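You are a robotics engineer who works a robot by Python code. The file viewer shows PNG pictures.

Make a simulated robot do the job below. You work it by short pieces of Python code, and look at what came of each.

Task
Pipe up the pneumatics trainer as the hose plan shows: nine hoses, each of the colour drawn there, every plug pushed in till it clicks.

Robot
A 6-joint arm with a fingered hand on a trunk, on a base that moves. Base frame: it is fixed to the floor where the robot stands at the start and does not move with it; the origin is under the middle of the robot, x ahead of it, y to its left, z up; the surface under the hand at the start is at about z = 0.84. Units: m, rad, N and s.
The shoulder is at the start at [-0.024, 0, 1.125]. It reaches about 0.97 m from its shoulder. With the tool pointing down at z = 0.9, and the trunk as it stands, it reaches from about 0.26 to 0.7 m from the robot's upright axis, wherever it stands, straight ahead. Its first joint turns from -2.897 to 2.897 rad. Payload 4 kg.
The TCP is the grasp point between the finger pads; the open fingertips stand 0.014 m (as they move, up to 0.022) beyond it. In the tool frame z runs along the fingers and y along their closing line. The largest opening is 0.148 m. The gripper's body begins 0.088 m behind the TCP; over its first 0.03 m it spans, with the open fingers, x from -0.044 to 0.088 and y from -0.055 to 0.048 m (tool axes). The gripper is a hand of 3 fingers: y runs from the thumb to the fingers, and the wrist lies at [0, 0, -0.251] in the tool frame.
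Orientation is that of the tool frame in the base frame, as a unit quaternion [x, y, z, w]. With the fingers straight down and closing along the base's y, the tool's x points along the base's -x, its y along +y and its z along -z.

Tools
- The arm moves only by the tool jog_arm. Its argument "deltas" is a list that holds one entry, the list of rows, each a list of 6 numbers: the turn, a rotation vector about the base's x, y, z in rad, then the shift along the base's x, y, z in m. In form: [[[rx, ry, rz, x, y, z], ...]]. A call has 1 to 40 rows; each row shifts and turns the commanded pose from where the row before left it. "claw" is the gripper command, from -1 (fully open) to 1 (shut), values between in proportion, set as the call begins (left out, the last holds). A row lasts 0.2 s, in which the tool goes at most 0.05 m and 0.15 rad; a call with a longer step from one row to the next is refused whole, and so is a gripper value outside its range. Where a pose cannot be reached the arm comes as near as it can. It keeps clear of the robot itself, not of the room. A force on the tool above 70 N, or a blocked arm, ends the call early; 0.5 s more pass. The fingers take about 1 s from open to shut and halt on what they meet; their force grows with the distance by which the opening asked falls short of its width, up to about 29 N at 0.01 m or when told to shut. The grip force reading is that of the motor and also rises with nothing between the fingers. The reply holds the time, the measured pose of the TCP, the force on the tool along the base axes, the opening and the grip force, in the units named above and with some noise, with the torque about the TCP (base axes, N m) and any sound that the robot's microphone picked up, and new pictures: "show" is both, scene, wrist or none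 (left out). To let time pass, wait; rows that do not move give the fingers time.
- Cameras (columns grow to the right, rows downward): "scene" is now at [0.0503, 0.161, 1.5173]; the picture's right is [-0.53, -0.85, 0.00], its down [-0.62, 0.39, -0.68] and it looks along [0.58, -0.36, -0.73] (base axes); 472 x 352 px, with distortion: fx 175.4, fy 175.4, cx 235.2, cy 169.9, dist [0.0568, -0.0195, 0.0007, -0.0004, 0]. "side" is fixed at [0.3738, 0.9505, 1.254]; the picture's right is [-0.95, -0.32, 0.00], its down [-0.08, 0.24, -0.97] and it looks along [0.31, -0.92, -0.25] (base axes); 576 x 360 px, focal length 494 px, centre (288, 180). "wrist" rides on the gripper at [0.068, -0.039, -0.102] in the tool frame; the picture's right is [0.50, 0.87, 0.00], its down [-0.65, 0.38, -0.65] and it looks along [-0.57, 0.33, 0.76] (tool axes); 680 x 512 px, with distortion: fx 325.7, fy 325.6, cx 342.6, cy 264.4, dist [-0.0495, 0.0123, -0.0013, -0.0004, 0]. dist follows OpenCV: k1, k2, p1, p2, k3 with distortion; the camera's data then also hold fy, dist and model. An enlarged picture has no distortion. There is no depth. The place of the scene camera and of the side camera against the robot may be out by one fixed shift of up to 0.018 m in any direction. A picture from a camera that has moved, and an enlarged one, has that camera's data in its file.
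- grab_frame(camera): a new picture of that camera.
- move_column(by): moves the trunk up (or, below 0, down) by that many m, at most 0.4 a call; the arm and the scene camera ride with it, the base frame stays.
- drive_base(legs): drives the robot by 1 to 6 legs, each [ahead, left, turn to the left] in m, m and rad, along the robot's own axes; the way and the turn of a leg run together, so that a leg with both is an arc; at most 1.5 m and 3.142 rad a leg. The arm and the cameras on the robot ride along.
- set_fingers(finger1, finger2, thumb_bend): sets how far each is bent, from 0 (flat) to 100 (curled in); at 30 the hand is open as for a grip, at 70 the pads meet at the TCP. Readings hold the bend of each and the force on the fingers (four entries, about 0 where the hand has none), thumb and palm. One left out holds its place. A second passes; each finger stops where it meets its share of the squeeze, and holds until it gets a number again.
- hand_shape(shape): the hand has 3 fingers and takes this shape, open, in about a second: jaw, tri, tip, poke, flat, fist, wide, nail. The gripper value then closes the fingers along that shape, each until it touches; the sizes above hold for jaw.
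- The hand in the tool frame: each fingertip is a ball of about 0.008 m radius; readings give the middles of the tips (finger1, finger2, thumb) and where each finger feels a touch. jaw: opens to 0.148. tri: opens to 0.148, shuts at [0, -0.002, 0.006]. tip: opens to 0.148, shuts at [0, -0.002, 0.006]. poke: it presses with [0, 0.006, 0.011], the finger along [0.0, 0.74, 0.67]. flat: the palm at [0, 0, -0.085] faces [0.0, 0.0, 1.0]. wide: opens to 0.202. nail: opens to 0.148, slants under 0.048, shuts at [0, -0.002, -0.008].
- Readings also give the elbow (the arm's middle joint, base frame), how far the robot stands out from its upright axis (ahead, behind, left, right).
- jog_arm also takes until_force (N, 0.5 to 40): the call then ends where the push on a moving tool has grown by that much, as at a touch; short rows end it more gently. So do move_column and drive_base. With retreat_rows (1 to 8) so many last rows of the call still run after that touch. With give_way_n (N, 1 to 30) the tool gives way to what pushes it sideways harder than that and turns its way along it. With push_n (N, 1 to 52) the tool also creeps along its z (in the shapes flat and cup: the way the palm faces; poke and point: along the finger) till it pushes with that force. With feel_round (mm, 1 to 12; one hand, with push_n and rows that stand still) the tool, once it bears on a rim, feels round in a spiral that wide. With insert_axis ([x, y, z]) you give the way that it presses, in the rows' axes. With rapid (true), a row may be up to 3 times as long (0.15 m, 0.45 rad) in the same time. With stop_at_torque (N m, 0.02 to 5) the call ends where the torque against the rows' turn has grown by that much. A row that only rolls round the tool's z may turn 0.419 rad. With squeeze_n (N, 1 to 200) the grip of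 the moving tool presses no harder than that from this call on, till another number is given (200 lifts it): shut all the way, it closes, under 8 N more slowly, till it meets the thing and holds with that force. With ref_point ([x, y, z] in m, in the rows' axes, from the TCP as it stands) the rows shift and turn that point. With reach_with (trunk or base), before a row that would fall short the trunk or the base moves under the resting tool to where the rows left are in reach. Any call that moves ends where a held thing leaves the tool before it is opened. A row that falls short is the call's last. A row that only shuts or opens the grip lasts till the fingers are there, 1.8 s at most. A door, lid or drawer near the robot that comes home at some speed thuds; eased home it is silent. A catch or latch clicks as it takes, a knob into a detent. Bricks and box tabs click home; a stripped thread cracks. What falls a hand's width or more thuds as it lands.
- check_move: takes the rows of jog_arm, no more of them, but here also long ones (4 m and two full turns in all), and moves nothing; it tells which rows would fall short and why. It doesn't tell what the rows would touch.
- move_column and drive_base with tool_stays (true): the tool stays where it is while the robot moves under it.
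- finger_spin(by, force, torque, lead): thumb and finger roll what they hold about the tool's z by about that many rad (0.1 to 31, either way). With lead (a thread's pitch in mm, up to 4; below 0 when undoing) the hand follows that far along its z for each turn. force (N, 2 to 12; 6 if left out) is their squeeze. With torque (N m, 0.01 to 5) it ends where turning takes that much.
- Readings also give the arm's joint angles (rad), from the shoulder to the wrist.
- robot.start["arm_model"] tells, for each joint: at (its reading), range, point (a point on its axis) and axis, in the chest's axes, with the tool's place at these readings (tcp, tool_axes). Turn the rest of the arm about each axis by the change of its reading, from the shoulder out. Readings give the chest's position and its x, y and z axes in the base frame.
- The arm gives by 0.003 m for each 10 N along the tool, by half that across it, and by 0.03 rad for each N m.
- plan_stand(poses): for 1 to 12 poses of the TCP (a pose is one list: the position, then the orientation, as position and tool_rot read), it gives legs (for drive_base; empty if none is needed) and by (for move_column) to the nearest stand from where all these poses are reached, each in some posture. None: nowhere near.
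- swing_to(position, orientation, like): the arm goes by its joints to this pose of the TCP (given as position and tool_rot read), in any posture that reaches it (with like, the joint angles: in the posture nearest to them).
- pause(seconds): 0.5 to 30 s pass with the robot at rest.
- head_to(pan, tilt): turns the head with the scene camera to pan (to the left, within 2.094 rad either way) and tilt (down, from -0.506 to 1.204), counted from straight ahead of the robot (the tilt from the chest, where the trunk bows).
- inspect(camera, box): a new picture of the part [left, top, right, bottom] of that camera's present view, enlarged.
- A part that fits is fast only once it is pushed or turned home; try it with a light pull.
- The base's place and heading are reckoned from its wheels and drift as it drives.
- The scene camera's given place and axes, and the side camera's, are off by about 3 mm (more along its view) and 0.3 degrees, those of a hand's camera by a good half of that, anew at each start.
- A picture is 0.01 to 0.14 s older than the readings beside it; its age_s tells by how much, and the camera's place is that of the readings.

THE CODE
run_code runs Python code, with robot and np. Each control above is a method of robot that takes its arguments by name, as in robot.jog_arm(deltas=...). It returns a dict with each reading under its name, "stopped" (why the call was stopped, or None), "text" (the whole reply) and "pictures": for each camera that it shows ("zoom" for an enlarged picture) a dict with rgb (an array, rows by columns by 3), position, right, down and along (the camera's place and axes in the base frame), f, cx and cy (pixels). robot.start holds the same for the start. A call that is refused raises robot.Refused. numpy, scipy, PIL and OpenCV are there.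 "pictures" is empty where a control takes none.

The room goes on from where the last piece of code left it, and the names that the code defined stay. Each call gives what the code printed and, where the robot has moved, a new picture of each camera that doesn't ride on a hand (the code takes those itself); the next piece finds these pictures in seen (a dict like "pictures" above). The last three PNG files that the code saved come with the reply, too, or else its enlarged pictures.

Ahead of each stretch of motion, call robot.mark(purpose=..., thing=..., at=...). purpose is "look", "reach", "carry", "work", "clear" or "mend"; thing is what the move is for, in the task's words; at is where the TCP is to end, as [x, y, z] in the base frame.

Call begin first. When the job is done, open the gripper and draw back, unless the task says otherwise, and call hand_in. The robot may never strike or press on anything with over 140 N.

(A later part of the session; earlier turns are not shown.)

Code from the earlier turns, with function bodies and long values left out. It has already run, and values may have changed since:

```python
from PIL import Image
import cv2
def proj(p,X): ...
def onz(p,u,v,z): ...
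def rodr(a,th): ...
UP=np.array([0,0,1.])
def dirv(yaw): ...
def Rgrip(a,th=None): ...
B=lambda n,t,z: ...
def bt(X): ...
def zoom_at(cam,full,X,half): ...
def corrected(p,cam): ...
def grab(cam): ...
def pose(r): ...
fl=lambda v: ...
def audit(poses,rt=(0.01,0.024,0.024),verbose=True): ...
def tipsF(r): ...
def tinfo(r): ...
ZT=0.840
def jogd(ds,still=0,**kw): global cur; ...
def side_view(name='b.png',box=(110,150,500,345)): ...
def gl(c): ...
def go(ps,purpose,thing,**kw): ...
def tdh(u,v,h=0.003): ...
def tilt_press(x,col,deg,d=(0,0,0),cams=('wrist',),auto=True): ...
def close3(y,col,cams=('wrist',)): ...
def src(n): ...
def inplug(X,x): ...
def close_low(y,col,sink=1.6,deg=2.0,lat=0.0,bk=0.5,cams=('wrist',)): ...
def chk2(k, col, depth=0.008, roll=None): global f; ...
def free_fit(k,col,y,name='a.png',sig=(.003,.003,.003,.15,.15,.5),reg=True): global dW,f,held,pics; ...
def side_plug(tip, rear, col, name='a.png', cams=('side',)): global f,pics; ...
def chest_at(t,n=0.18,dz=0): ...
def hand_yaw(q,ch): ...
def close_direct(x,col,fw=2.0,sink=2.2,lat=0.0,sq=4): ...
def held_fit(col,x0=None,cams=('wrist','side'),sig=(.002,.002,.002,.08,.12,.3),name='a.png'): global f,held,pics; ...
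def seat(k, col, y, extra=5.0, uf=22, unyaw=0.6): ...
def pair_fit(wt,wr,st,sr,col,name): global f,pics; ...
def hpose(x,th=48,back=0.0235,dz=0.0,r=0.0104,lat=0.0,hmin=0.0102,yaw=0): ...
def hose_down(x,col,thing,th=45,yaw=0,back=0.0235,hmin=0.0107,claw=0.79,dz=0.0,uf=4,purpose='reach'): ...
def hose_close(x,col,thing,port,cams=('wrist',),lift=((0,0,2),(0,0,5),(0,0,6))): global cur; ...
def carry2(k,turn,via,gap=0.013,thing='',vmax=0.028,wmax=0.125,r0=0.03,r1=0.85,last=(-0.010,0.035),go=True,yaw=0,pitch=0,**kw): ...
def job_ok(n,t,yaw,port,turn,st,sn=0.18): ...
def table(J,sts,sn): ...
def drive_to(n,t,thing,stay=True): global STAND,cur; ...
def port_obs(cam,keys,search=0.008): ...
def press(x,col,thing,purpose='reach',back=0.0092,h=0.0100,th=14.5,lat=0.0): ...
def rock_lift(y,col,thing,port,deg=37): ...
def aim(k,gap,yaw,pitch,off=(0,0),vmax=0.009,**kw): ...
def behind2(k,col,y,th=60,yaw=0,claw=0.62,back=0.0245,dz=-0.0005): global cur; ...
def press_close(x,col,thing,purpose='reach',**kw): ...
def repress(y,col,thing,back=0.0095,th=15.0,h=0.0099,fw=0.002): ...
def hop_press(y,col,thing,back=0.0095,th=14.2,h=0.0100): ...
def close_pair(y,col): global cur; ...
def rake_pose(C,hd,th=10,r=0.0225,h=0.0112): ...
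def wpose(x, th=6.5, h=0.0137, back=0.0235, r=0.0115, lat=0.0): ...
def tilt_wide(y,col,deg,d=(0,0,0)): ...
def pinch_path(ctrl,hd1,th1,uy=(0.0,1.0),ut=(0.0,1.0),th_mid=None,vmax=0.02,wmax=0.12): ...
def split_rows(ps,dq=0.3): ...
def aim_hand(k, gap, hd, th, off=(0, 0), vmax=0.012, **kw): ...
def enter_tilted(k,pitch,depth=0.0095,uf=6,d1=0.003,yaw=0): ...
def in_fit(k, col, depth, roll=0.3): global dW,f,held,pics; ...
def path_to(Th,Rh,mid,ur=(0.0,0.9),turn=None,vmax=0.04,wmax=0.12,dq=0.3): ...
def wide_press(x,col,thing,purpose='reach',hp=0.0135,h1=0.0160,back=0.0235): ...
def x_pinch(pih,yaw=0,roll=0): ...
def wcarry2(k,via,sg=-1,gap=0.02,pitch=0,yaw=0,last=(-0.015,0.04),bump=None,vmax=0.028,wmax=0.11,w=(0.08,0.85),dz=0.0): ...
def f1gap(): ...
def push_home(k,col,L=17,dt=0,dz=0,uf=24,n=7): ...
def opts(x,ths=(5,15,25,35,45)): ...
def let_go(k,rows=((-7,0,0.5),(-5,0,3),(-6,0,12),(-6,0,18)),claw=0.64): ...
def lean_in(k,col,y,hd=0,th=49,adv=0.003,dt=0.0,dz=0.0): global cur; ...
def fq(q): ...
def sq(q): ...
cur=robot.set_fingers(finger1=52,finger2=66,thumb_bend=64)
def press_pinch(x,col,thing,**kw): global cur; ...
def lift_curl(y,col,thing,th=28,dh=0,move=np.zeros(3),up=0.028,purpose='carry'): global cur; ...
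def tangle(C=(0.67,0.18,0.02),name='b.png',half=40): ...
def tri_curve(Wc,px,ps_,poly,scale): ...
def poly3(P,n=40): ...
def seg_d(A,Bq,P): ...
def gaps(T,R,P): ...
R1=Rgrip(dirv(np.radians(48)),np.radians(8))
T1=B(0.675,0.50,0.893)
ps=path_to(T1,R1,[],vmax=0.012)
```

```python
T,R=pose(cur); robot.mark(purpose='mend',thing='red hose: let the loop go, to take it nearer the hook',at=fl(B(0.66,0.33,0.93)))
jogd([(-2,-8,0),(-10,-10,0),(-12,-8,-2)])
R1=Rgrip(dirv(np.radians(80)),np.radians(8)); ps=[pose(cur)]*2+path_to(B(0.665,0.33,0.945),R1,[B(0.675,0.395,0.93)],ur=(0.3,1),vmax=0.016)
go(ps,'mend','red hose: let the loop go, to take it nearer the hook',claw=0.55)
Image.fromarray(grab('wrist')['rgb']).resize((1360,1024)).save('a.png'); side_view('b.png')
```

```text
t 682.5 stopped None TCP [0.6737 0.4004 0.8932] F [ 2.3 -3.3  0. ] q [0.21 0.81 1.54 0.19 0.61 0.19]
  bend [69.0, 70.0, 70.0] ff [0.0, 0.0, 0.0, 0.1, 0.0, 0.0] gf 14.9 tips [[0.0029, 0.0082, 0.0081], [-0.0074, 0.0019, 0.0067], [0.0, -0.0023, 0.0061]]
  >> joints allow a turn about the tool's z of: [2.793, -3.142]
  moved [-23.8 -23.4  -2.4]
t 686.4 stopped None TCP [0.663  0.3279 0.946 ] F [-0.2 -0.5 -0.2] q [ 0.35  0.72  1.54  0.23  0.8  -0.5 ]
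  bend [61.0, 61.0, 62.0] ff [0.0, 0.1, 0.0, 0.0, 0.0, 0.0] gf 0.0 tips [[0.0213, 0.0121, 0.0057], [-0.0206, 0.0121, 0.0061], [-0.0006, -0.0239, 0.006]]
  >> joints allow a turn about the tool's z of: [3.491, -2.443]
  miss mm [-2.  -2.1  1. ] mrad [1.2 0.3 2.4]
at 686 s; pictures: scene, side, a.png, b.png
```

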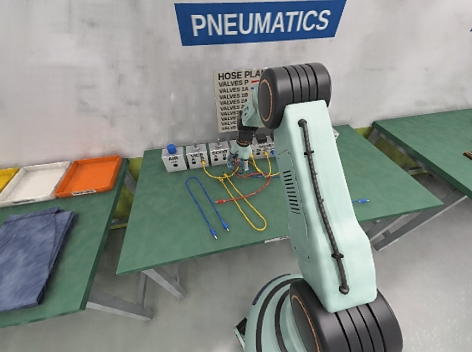

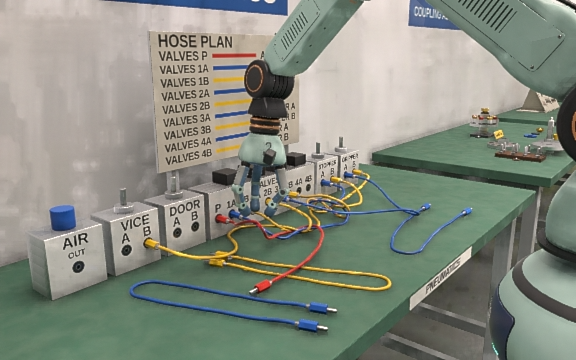

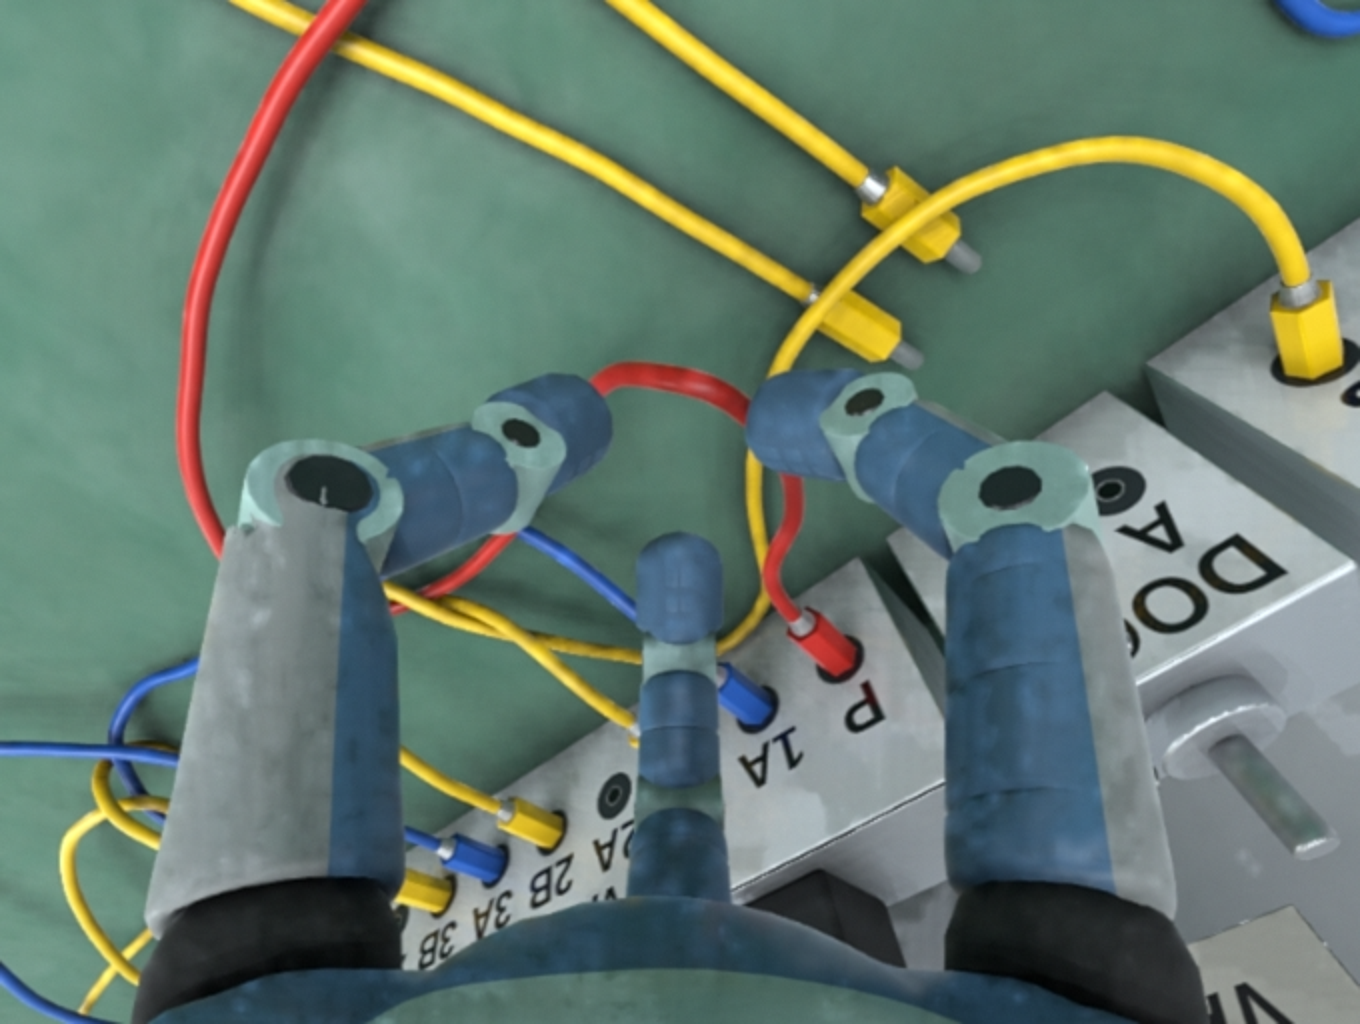

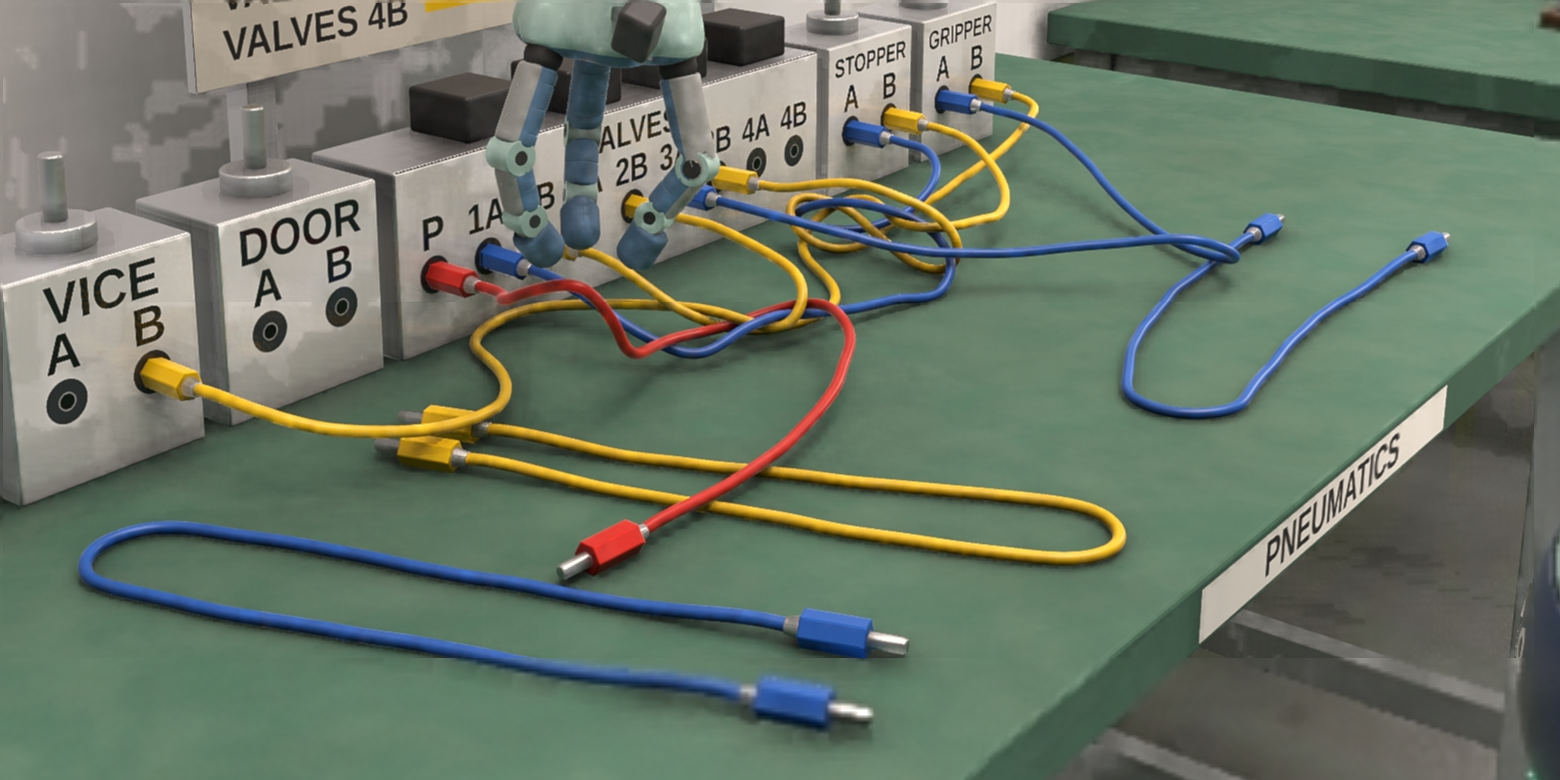

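```python
Dc=grab('side'); Wc=grab('wrist')
sv=lambda L:[(110+u/4,150+v/4) for u,v in L]
def tri_curve(Wc,px,ps_,poly,scale,hmax=0.08):
    poly=np.array(poly,float)/scale; u=np.linspace(0,len(poly)-1,400); pl=np.c_[np.interp(u,range(len(poly)),poly[:,0]),np.interp(u,range(len(poly)),poly[:,1])]; out=[]
    for p in px:
        Xs=np.array([onz(Wc,p[0],p[1],ZT+h) for h in np.arange(0,hmax,0.0005)]); uv=proj(ps_,Xs); d=np.linalg.norm(uv[:,None]-pl[None],axis=2).min(1); out.append(np.r_[bt(Xs[d.argmin()]),d.min()])
    o=np.array(out); o[:,2]-=ZT; return o.round(4)
print(tri_curve(Wc,[(365,197),(335,188),(305,189)],Dc,sv([(505,297),(530,289),(560,285),(590,292),(612,320),(628,348)]),1))
print(tri_curve(Wc,[(252,272),(235,286),(215,298),(198,304)],Dc,sv([(640,352),(670,341),(700,330),(740,322),(770,310),(800,301)]),1))
print(tri_curve(Wc,[(262,266),(285,280),(315,306)],Dc,sv([(545,277),(590,300),(620,325),(660,347),(690,355)]),1))
Sc=grab('scene'); a=zoom_at('scene',Sc,B(0.665,0.24,ZT+0.02),30)['rgb']; Image.fromarray(cv2.resize(a,(1180,880),interpolation=cv2.INTER_CUBIC)).save('a.png'); tangle(C=(0.665,0.22,0.025),name='b.png',half=40)
```

```text
[[0.6654 0.3451 0.0795 0.3696]
 [0.6536 0.3373 0.077  0.051 ]
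 [0.6523 0.3208 0.0545 0.0533]]
[[0.6871 0.2331 0.0135 0.0138]
 [0.6874 0.2126 0.0125 0.0495]
 [0.6853 0.1896 0.01   0.0728]
 [0.679  0.1763 0.0115 0.0523]]
[[0.6902 0.2405 0.01   0.0574]
 [0.7079 0.2475 0.018  0.0523]
 [0.7342 0.2535 0.0325 0.0549]]
at 686 s; pictures: a.png, b.png
```

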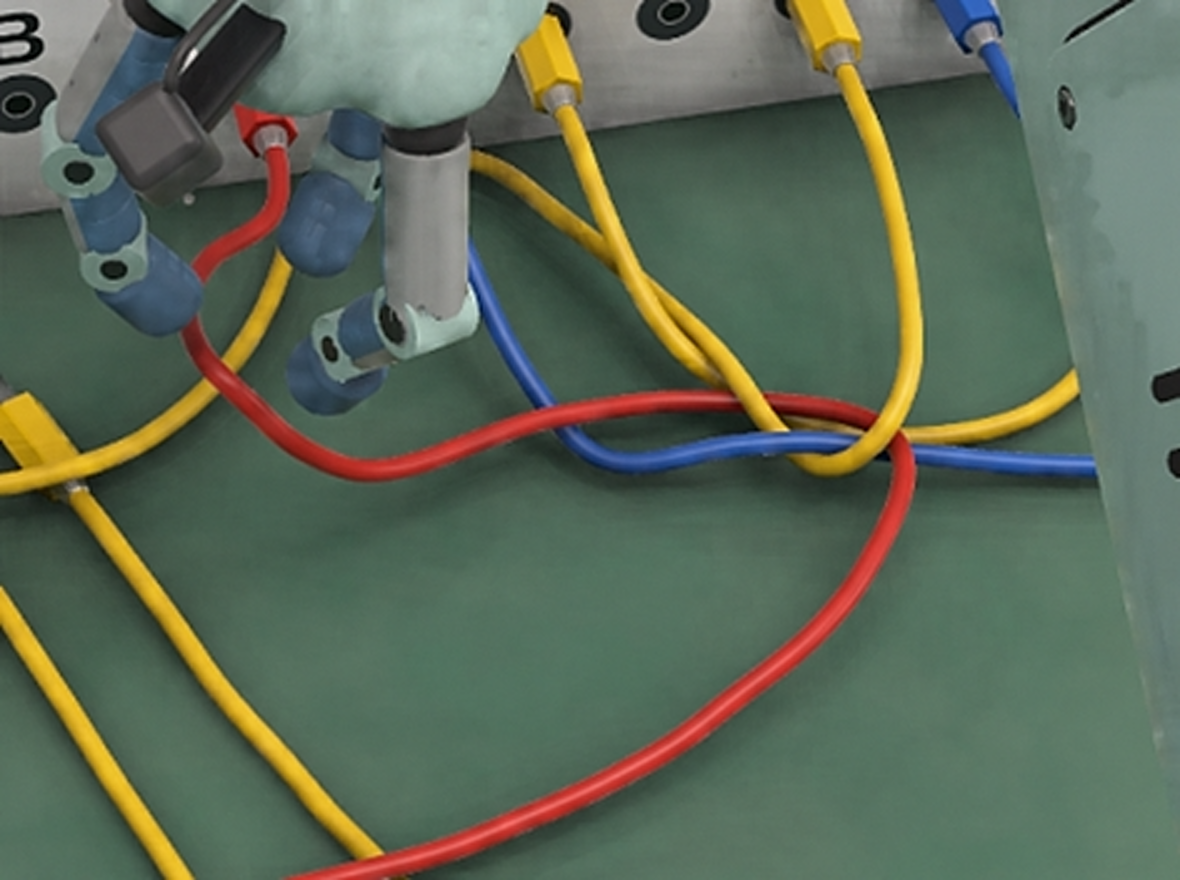

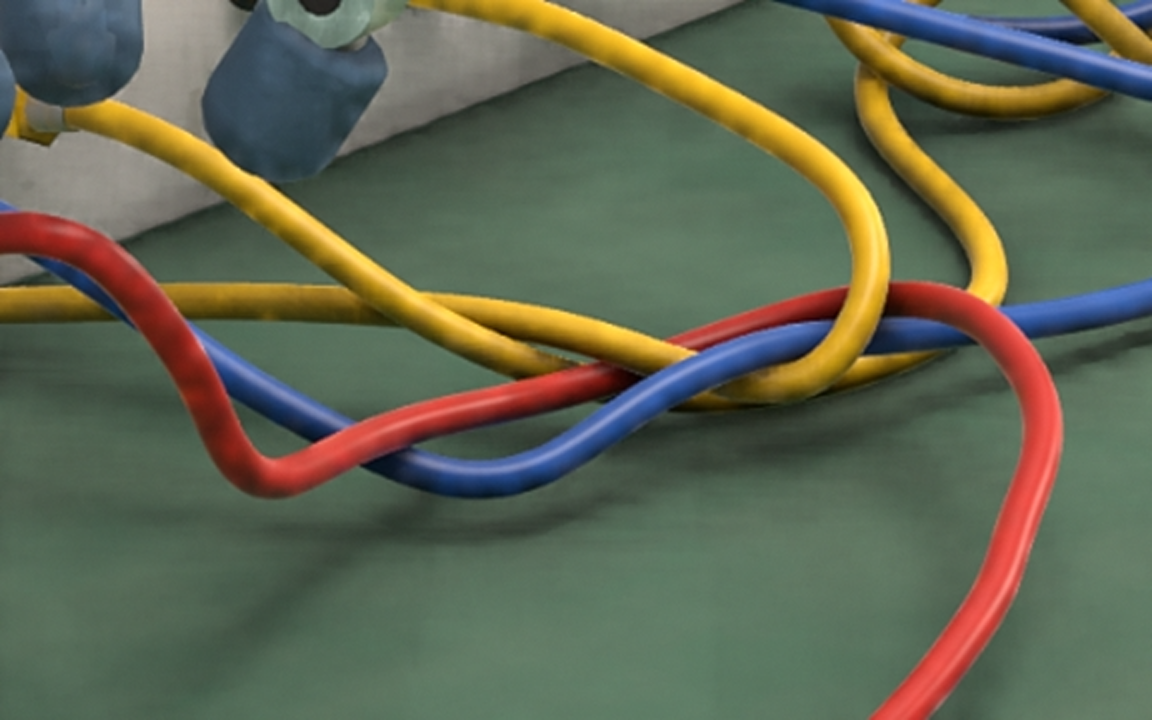

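```python
pS=corrected(zoom_at('scene',Sc,B(0.665,0.24,ZT+0.02),30),'scene'); pD=corrected(zoom_at('side',Dc,B(0.665,0.22,ZT+0.025),40),'side'); k=1180/pS['rgb'].shape[1]; print(k,pS['rgb'].shape)
sc=lambda L:[(u/k,v/k) for u,v in L]
r1=tri_curve(pS,sc([(205,362),(250,405),(300,447),(340,467),(380,470),(430,458),(490,435),(560,413),(650,400),(740,402)]),pD,[(0,232),(70,240),(130,290),(185,365),(220,440),(255,478),(285,478),(340,450),(410,420),(500,400),(600,380)],2); print(r1)
b1=tri_curve(pS,sc([(478,265),(500,330),(540,400),(590,450),(640,463),(700,452),(780,440)]),pD,[(40,255),(130,310),(220,375),(300,420),(400,465),(480,482),(540,465),(610,420),(700,370),(800,337)],2); print(b1)
```

```text
2.5 (351, 472, 3)
[[0.6638 0.3456 0.0795 5.6541]
 [0.6521 0.3366 0.074  0.2674]
 [0.651  0.3238 0.0565 0.5355]
 [0.6552 0.3121 0.0415 0.4194]
 [0.6597 0.3001 0.0325 0.4057]
 [0.6653 0.285  0.0275 0.3417]
 [0.6738 0.2661 0.023  0.4743]
 [0.6815 0.2442 0.0185 0.3401]
 [0.6853 0.2172 0.0135 0.4716]
 [0.6825 0.192  0.01   2.8985]]
[[0.7288 0.2554 0.031  0.3531]
 [0.7103 0.2536 0.0235 0.4209]
 [0.6898 0.2473 0.0155 0.5412]
 [0.674  0.2373 0.01   0.6536]
 [0.6646 0.2262 0.0125 0.321 ]
 [0.6618 0.2106 0.0165 0.1546]
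 [0.6598 0.189  0.0185 0.36  ]]
at 686 s; pictures: 3642_zoom.png, 3643_zoom.png
```

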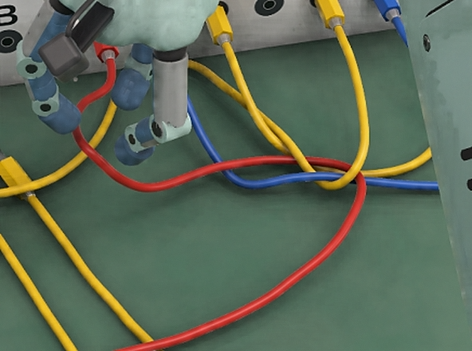

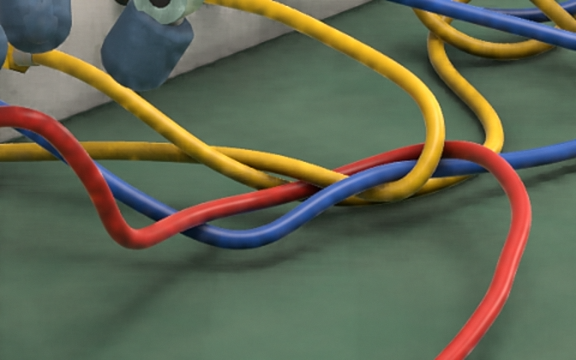

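```python
RED=poly3([(0.69,0.345,0.072)]+[tuple(v[:3]) for v in r1],80); BLU=poly3([tuple(v[:3]) for v in b1],60); print(tipsF(cur).round(1).tolist())
res=[]; rr=r1[::-1]
for hd in (115,125,135,145,155):
  for th in (0,10):
    for roll in (-10,0,10):
      for t_ in (0.266,0.274,0.282):
        for dn in (-0.010,-0.006,-0.002):
            a=dirv(np.radians(hd)); R=rodr(a,-np.radians(roll))@Rgrip(a,np.radians(th)); nn=np.interp(t_,rr[:7,1],rr[:7,0]); hh=np.interp(t_,rr[:7,1],rr[:7,2])
            T=B(nn+dn,t_,ZT+hh-0.009)-R@np.array([0,0,0.006]); g1=min(gaps(T+z*UP,R,RED).min() for z in (0,0.008,0.016,0.03,0.05)); g2=gaps(T,R,BLU).min(); tb=min((T+R@np.array(t))[2] for t in cur['fingertips'])-ZT
            if tb>0.0115: res.append((min(g1,g2),g1,g2,hd,th,roll,t_,dn,tb))
for r_ in sorted(res,reverse=True)[:12]: print(np.round(r_,3))
```

```text
[[24.5, 0.2, 5.7], [-11.8, -20.8, 6.1], [-12.5, 20.4, 6.0]]
[  3.954   3.954   8.396 145.     10.      0.      0.282  -0.01    0.016]
[  3.922   3.922   9.728 145.      0.      0.      0.282  -0.006   0.018]
[  3.83    3.83    4.057 145.      0.      0.      0.274  -0.01    0.016]
[  3.739   3.739   6.579 145.     10.      0.      0.282  -0.006   0.016]
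[  3.735   3.735  11.963 145.      0.      0.      0.282  -0.01    0.018]
[  3.72    3.72    6.546 145.      0.    -10.      0.274  -0.01    0.012]
[  3.687   3.687  10.326 145.     10.    -10.      0.282  -0.006   0.012]
[  3.649   3.649   7.107 135.     10.     10.      0.282  -0.006   0.012]
[  3.614   3.614   5.15  135.     10.      0.      0.274  -0.01    0.014]
[  3.61    3.61   12.764 135.     10.      0.      0.282  -0.01    0.016]
[  3.593   3.593  18.138 135.      0.    -10.      0.282  -0.01    0.014]
[  3.566   3.566   9.892 135.      0.    -10.      0.274  -0.01    0.012]
at 686 s; pictures: none, as the robot has not moved
```

```python
a=dirv(np.radians(140)); Rg=Rgrip(a,np.radians(7)); t_=0.274; Tg=B(np.interp(t_,rr[:7,1],rr[:7,0])-0.008,t_,ZT+np.interp(t_,rr[:7,1],rr[:7,2])-0.0095)-Rg@np.array([0,0,0.006])
ps=path_to(Tg,Rg,[Tg+0.085*UP,Tg+0.05*UP],ur=(0,0.5),vmax=0.016,wmax=0.13); audit(ps,(0.024,0.024,0.024)); print([gaps(*p,RED).min().round(1) for p in ps],[gaps(*p,BLU).min().round(1) for p in ps])
if min(gaps(*p,RED).min() for p in ps)>0 and go(ps,'mend','red hose: second stroke out from under the yellow hose'):
    Image.fromarray(grab('wrist')['rgb']).resize((1020,768)).save('c.png')
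    jogd([(0,0,0)],claw=1.0,squeeze_n=15); print(tipsF(cur).round(1).tolist())
    Image.fromarray(grab('wrist')['rgb']).resize((1020,768)).save('a.png'); tangle(C=(0.67,0.27,0.03),name='b.png',half=40)
```

```text
audit {'n': 14.0, 'err': 0.0, 'lim': 1.039, 'j5': 0.818, 'dq': 0.133, 'box': 0.074, 'table': 0.003} q_end [ 0.41  0.94  1.38  0.13  0.86 -1.55]
[np.float64(12.5), np.float64(11.5), np.float64(12.6), np.float64(13.8), np.float64(14.7), np.float64(16.1), np.float64(18.5), np.float64(20.9), np.float64(22.1), np.float64(17.4), np.float64(11.0), np.float64(6.0), np.float64(6.4), np.float64(7.7)] [np.float64(81.3), np.float64(76.5), np.float64(73.0), np.float64(69.9), np.float64(67.2), np.float64(64.5), np.float64(61.6), np.float64(58.1), np.float64(52.5), np.float64(38.9), np.float64(24.7), np.float64(12.3), np.float64(5.4), np.float64(2.5)]
t 689.6 stopped None TCP [0.6629 0.2734 0.8582] F [ 0.3  0.4 -1.2] q [ 0.41  0.94  1.38  0.14  0.86 -1.55]
  bend [61.0, 61.0, 62.0] ff [0.0, 0.1, 0.0, 0.1, 0.1, 0.1] gf 0.0 tips [[0.0213, 0.0121, 0.0057], [-0.0217, 0.0124, 0.0059], [-0.0006, -0.0239, 0.006]]
  >> joints allow a turn about the tool's z of: [4.538, -1.396]
  miss mm [ 0.1 -0.1 -3.1] mrad [-1.3  2.3 -2.6]
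t 691.1 stopped None TCP [0.6628 0.2735 0.8585] F [-0.3  0.1  0.5] q [ 0.41  0.94  1.38  0.13  0.86 -1.54]
  bend [69.0, 69.0, 70.0] ff [0.1, 0.0, 0.0, 0.1, 0.1, 0.1] gf 1.7 tips [[0.0065, 0.0044, 0.0084], [-0.007, 0.004, 0.0085], [0.0001, -0.006, 0.0075]]
  >> mean force: [-0.03, 0.14, -0.08]
  >> joints allow a turn about the tool's z of: [4.538, -1.396]
  moved [-0.   0.   0.2]
[[7.8, -0.6, 8.4], [-4.1, -7.0, 8.5], [-2.9, 5.2, 7.5]]
at 693 s; pictures: scene, side, c.png, a.png, b.png
```

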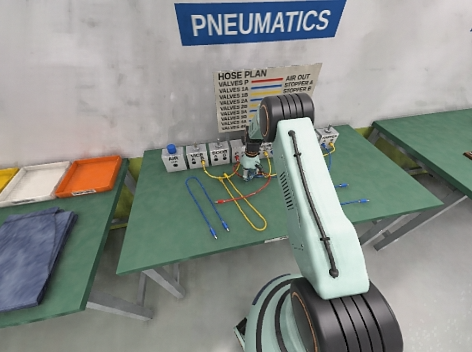

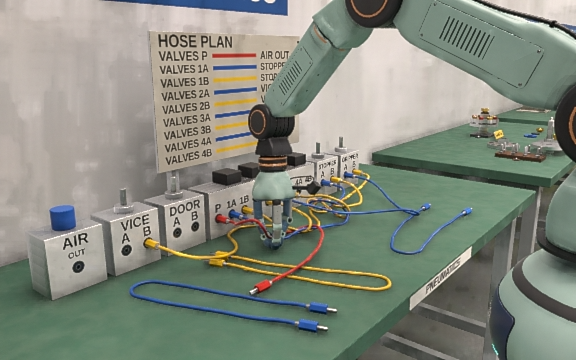

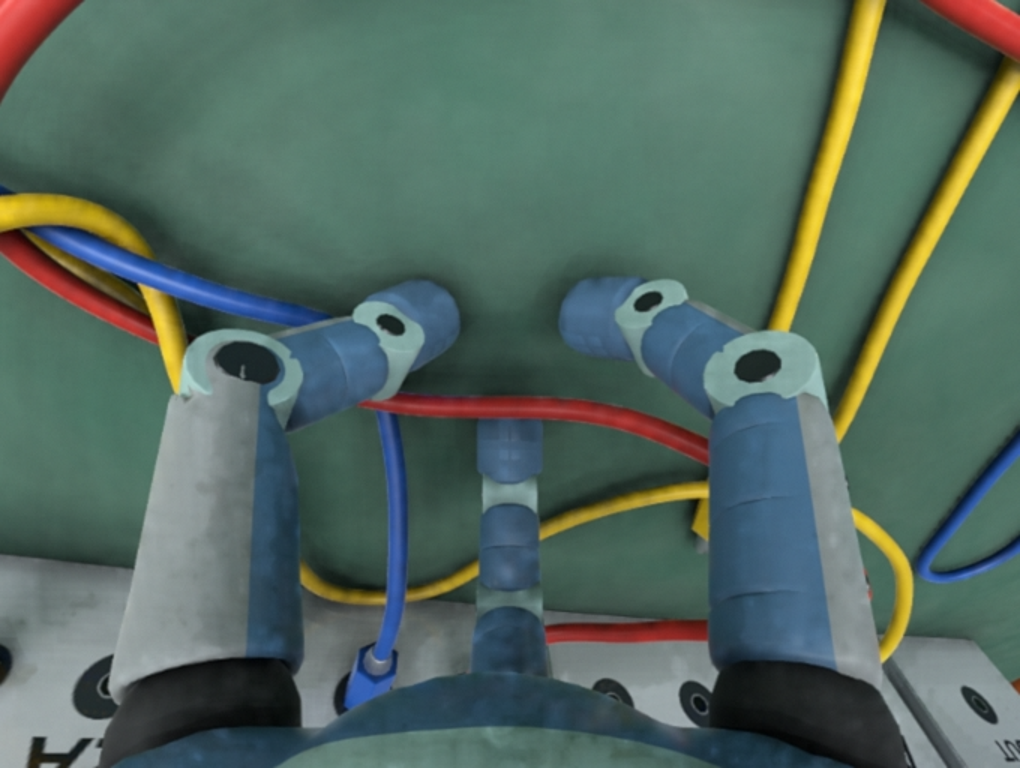

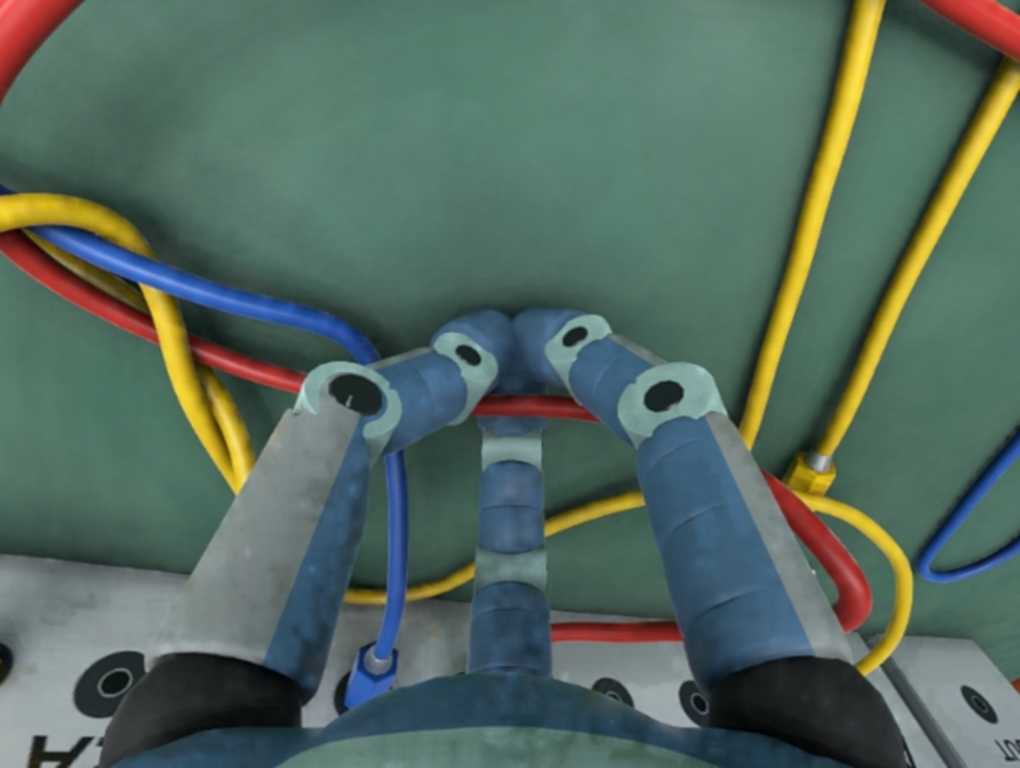

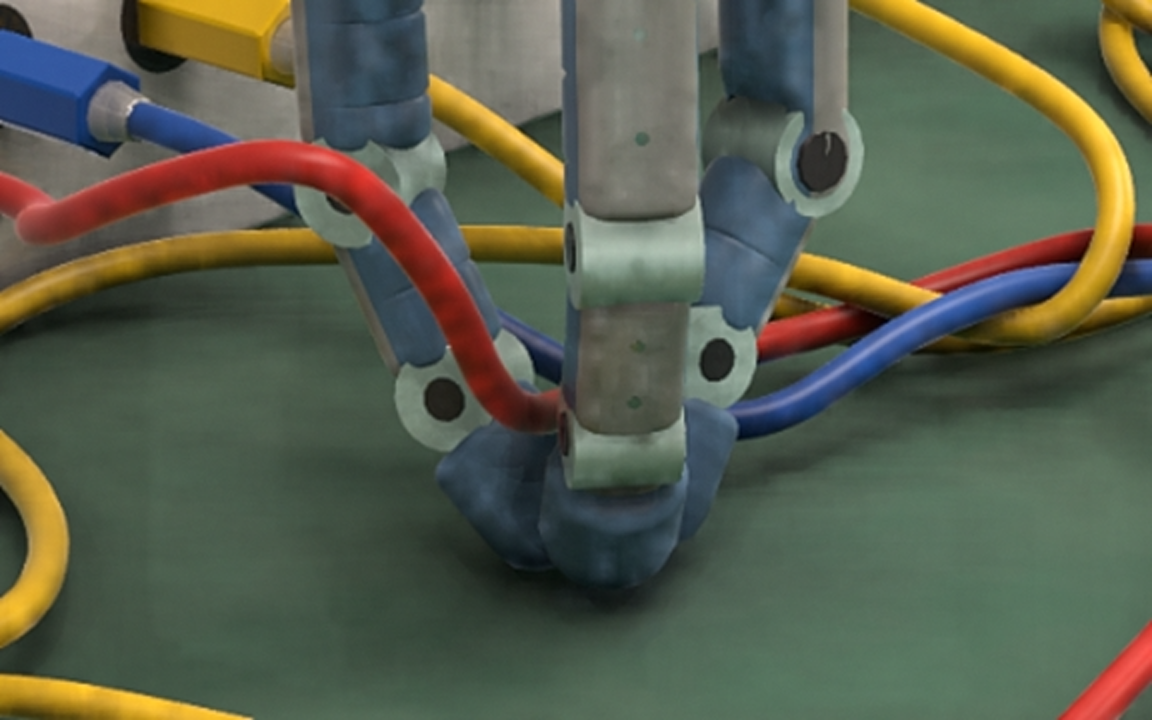

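```python
R1=Rgrip(dirv(np.radians(55)),np.radians(8)); T1=B(0.66,0.44,0.90)
ps=path_to(T1,R1,[B(0.645,0.27,0.90),B(0.60,0.33,0.90)],ur=(0.0,0.6),vmax=0.014,wmax=0.13); audit(ps,(0.01,0.01,0.01))
go(ps,'mend','red hose: second stroke out from under the yellow hose'); tinfo(cur)
Image.fromarray(grab('wrist')['rgb']).resize((1020,768)).save('a.png'); side_view('b.png')
```

```text
audit {'n': 21.0, 'err': 0.0, 'lim': 0.83, 'j5': 0.55, 'dq': 0.151, 'box': 0.077, 'table': 0.008} q_end [0.14 0.79 1.56 0.18 0.63 0.17]
t 699.6 stopped None TCP [0.6587 0.4402 0.8966] F [ 0.3 -2.8 -0.7] q [0.14 0.8  1.55 0.18 0.63 0.16]
  bend [70.0, 69.0, 70.0] ff [0.0, 0.0, 0.0, 0.0, 0.0, 0.0] gf 15.1 tips [[0.0046, 0.0043, 0.009], [-0.005, 0.0051, 0.0087], [0.0001, -0.0046, 0.0064]]
  >> joints allow a turn about the tool's z of: [2.793, -3.142]
  miss mm [-1.3  0.2 -3.4] mrad [-2.4  2.5  5.5]
at 702 s; pictures: scene, side, a.png, b.png
```

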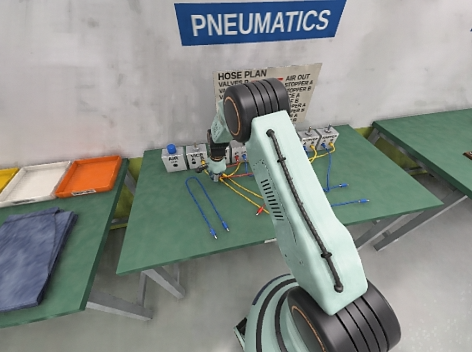

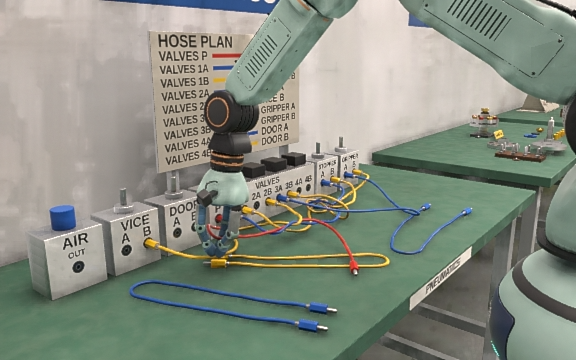

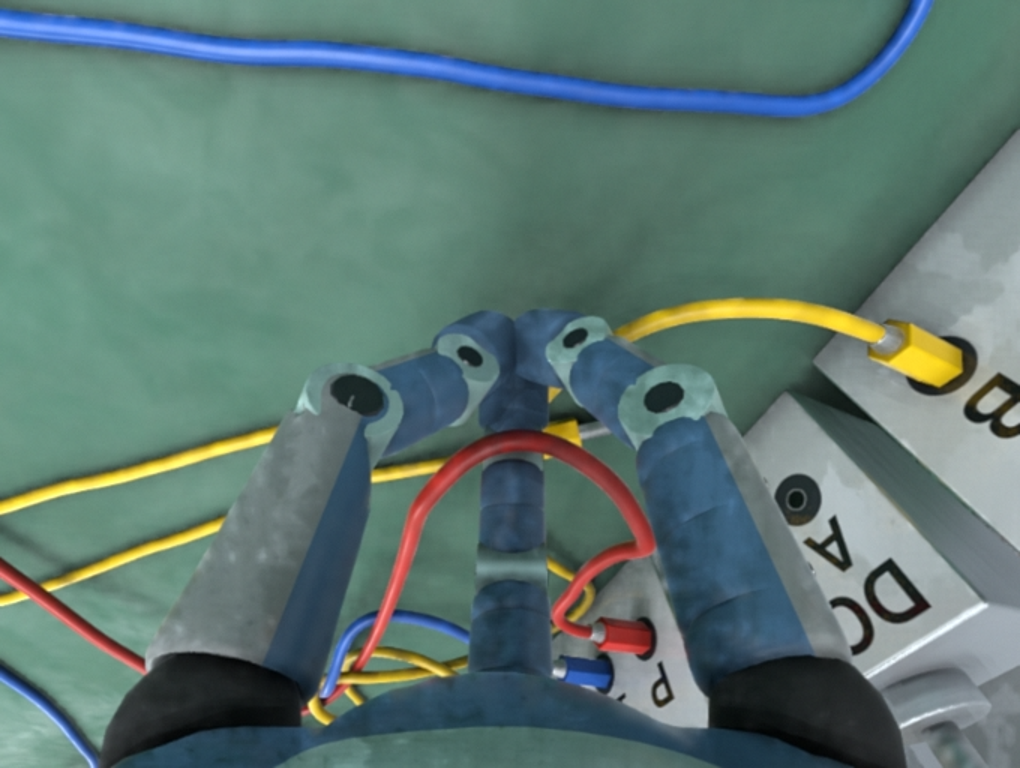

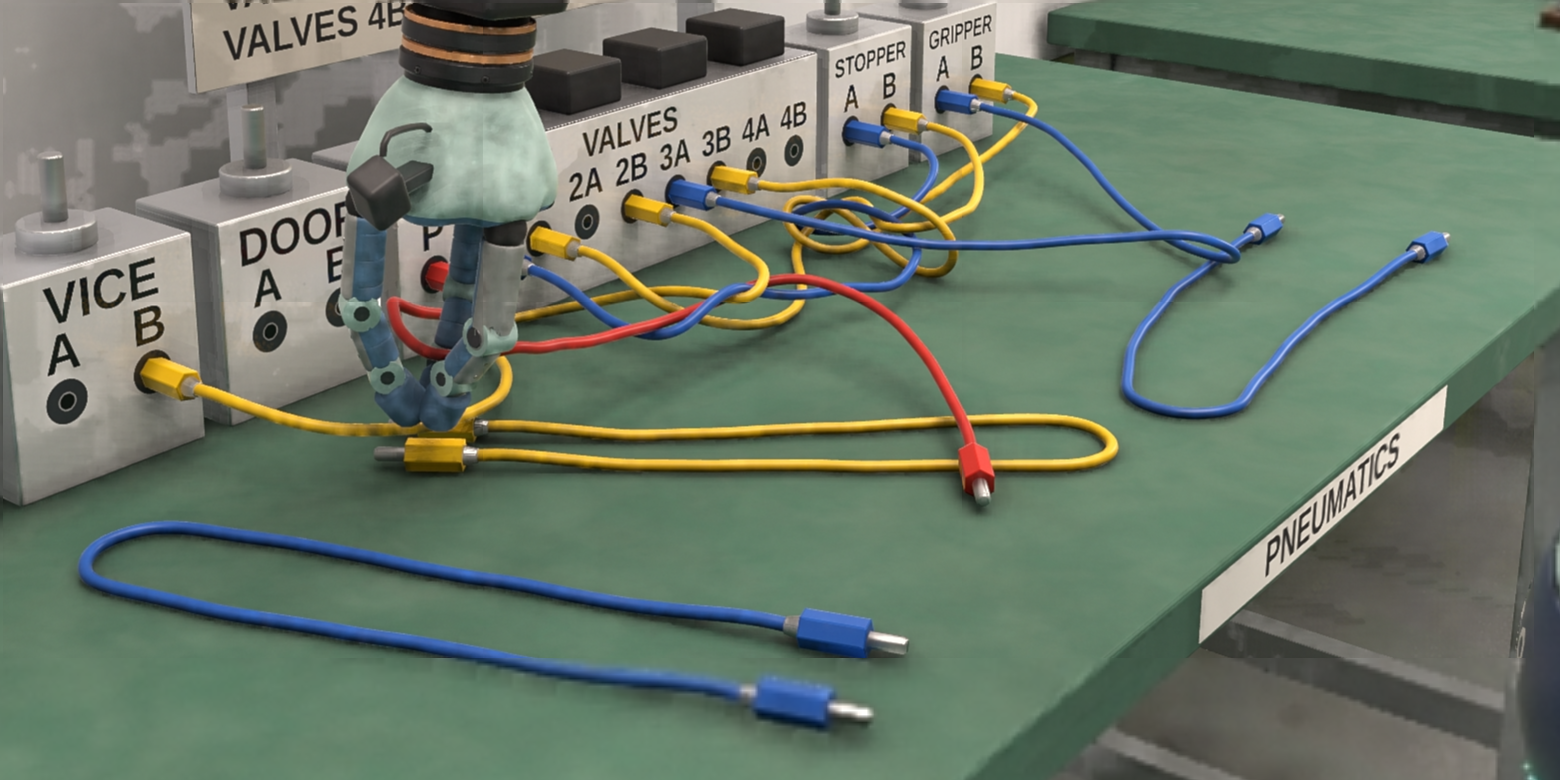

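```python
R1=Rgrip(dirv(np.radians(42)),np.radians(8)); T1=B(0.68,0.60,0.905)
ps=path_to(T1,R1,[B(0.69,0.51,0.905)],vmax=0.014); audit(ps,(0.01,0.01,0.01))
go(ps,'mend','red hose: second stroke out from under the yellow hose',until_force=10); tinfo(cur)
Image.fromarray(grab('wrist')['rgb']).resize((1020,768)).save('a.png'); side_view('b.png')
```

```text
audit {'n': 14.0, 'err': 0.0, 'lim': 1.028, 'j5': 0.638, 'dq': 0.055, 'box': 0.076, 'table': 0.041} q_end [-0.11  0.94  1.21  0.04  0.78  0.76]
t 706.7 stopped stopped in row 6: the force on the tool changed by as much as was asked; the commanded pose now lies on the row's line, as far along as the tool got TCP [0.6773 0.4857 0.8991] F [ 3.  -8.4 -0.7] q [0.07 0.85 1.44 0.14 0.68 0.36]
  bend [70.0, 69.0, 70.0] ff [0.0, 0.0, 0.0, 0.1, 0.1, 0.0] gf 14.7 tips [[0.0046, 0.0043, 0.009], [-0.0057, 0.0054, 0.0084], [0.0001, -0.0046, 0.0064]]
  >> joints allow a turn about the tool's z of: [2.618, -3.316]
  >> stopped in row 6: the force on the tool changed by as much as was asked; the commanded pose now lies on the row's line, as far along as the tool got
  miss mm [  -2.7 -114.3   -5.9] mrad [  9.7   3.7 135.1]
at 709 s; pictures: scene, side, a.png, b.png
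```

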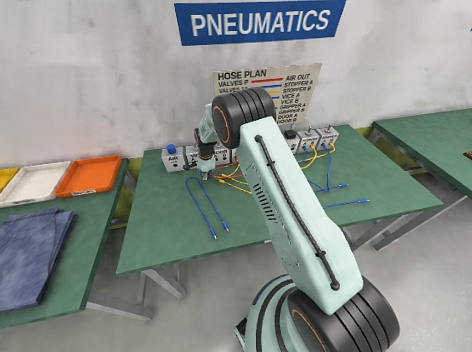

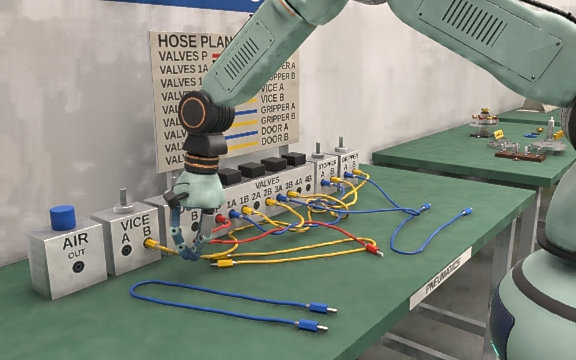

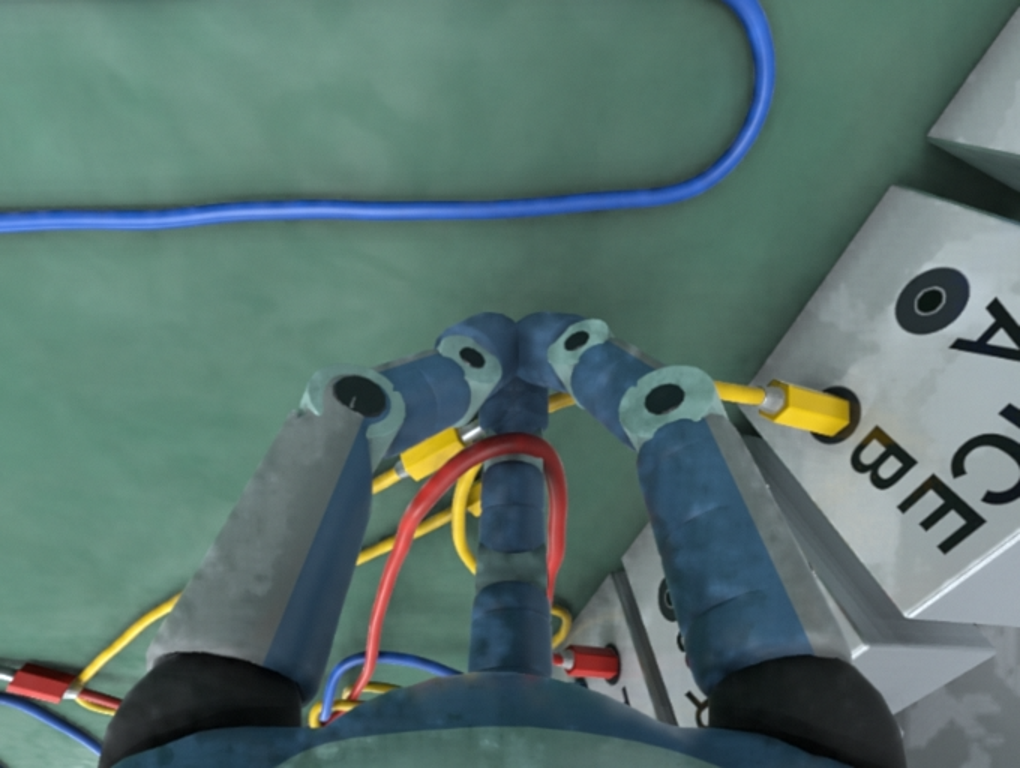

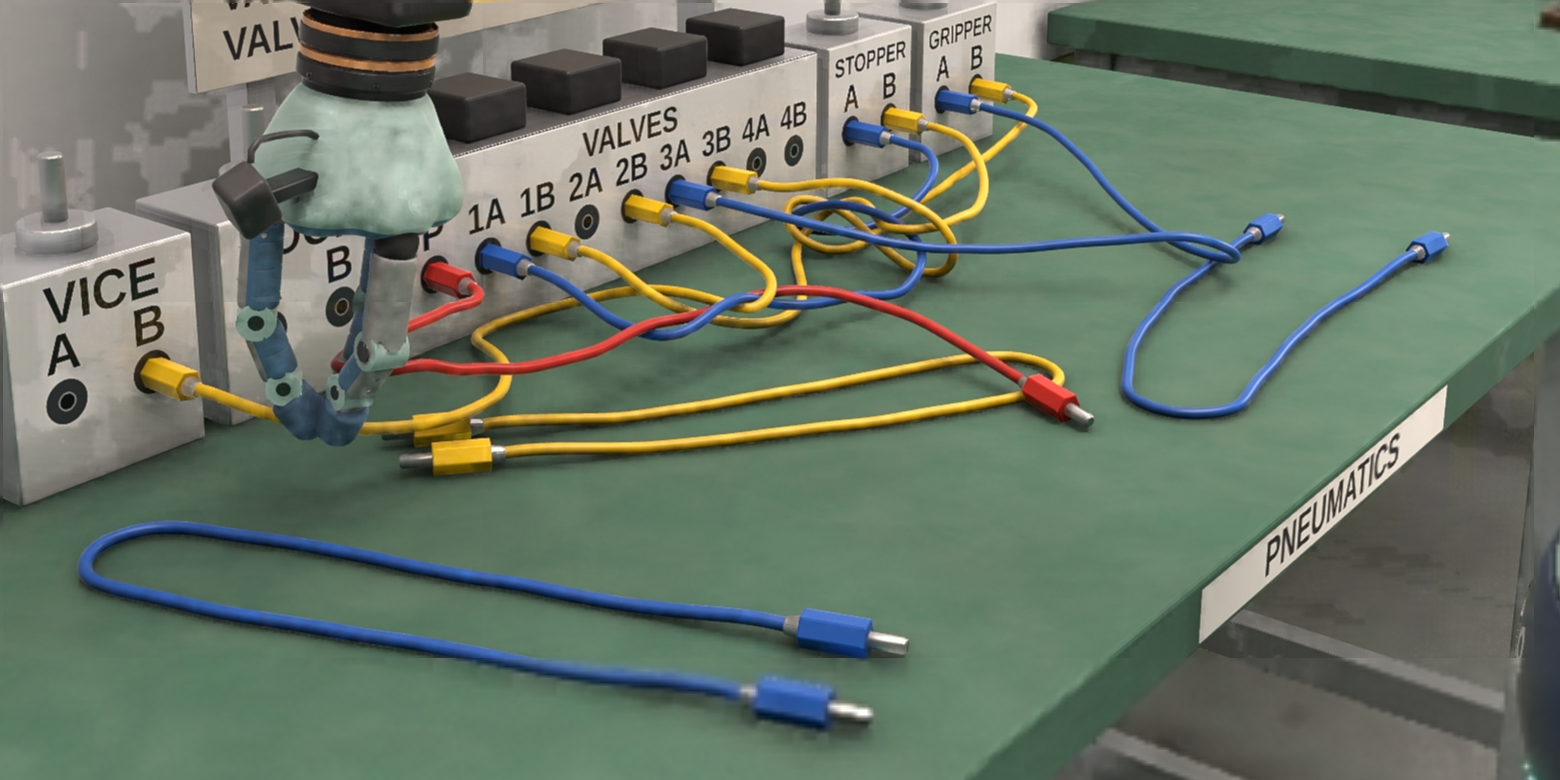

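```python
R1=Rgrip(dirv(np.radians(125)),np.radians(8)); T1=B(0.657,0.285,0.880)
ps=path_to(T1,R1,[B(0.645,0.45,0.895),B(0.64,0.36,0.885)],ur=(0.05,0.6),vmax=0.016,wmax=0.14); audit(ps,(0.01,0.01,0.01))
go(ps,'mend','red hose: take it nearer the hook'); tinfo(cur)
Image.fromarray(grab('wrist')['rgb']).resize((1020,768)).save('a.png'); side_view('b.png')
```

```text
audit {'n': 18.0, 'err': 0.0, 'lim': 1.061, 'j5': 0.665, 'dq': 0.175, 'box': 0.08, 'table': 0.022} q_end [ 0.41  0.88  1.44  0.18  0.85 -1.32]
t 716.0 stopped None TCP [0.6555 0.2877 0.8812] F [-0.2  0.2 -0.5] q [ 0.41  0.87  1.46  0.19  0.83 -1.33]
  bend [70.0, 69.0, 70.0] ff [0.0, 0.1, 0.1, 0.0, 0.0, 0.0] gf 15.1 tips [[0.0046, 0.0043, 0.009], [-0.0055, 0.0055, 0.009], [0.0001, -0.0046, 0.0064]]
  >> joints allow a turn about the tool's z of: [4.189, -1.571]
  miss mm [-1.5  2.7  1.2] mrad [  2.5 -10.5   5.3]
at 716 s; pictures: scene, side, a.png, b.png
```

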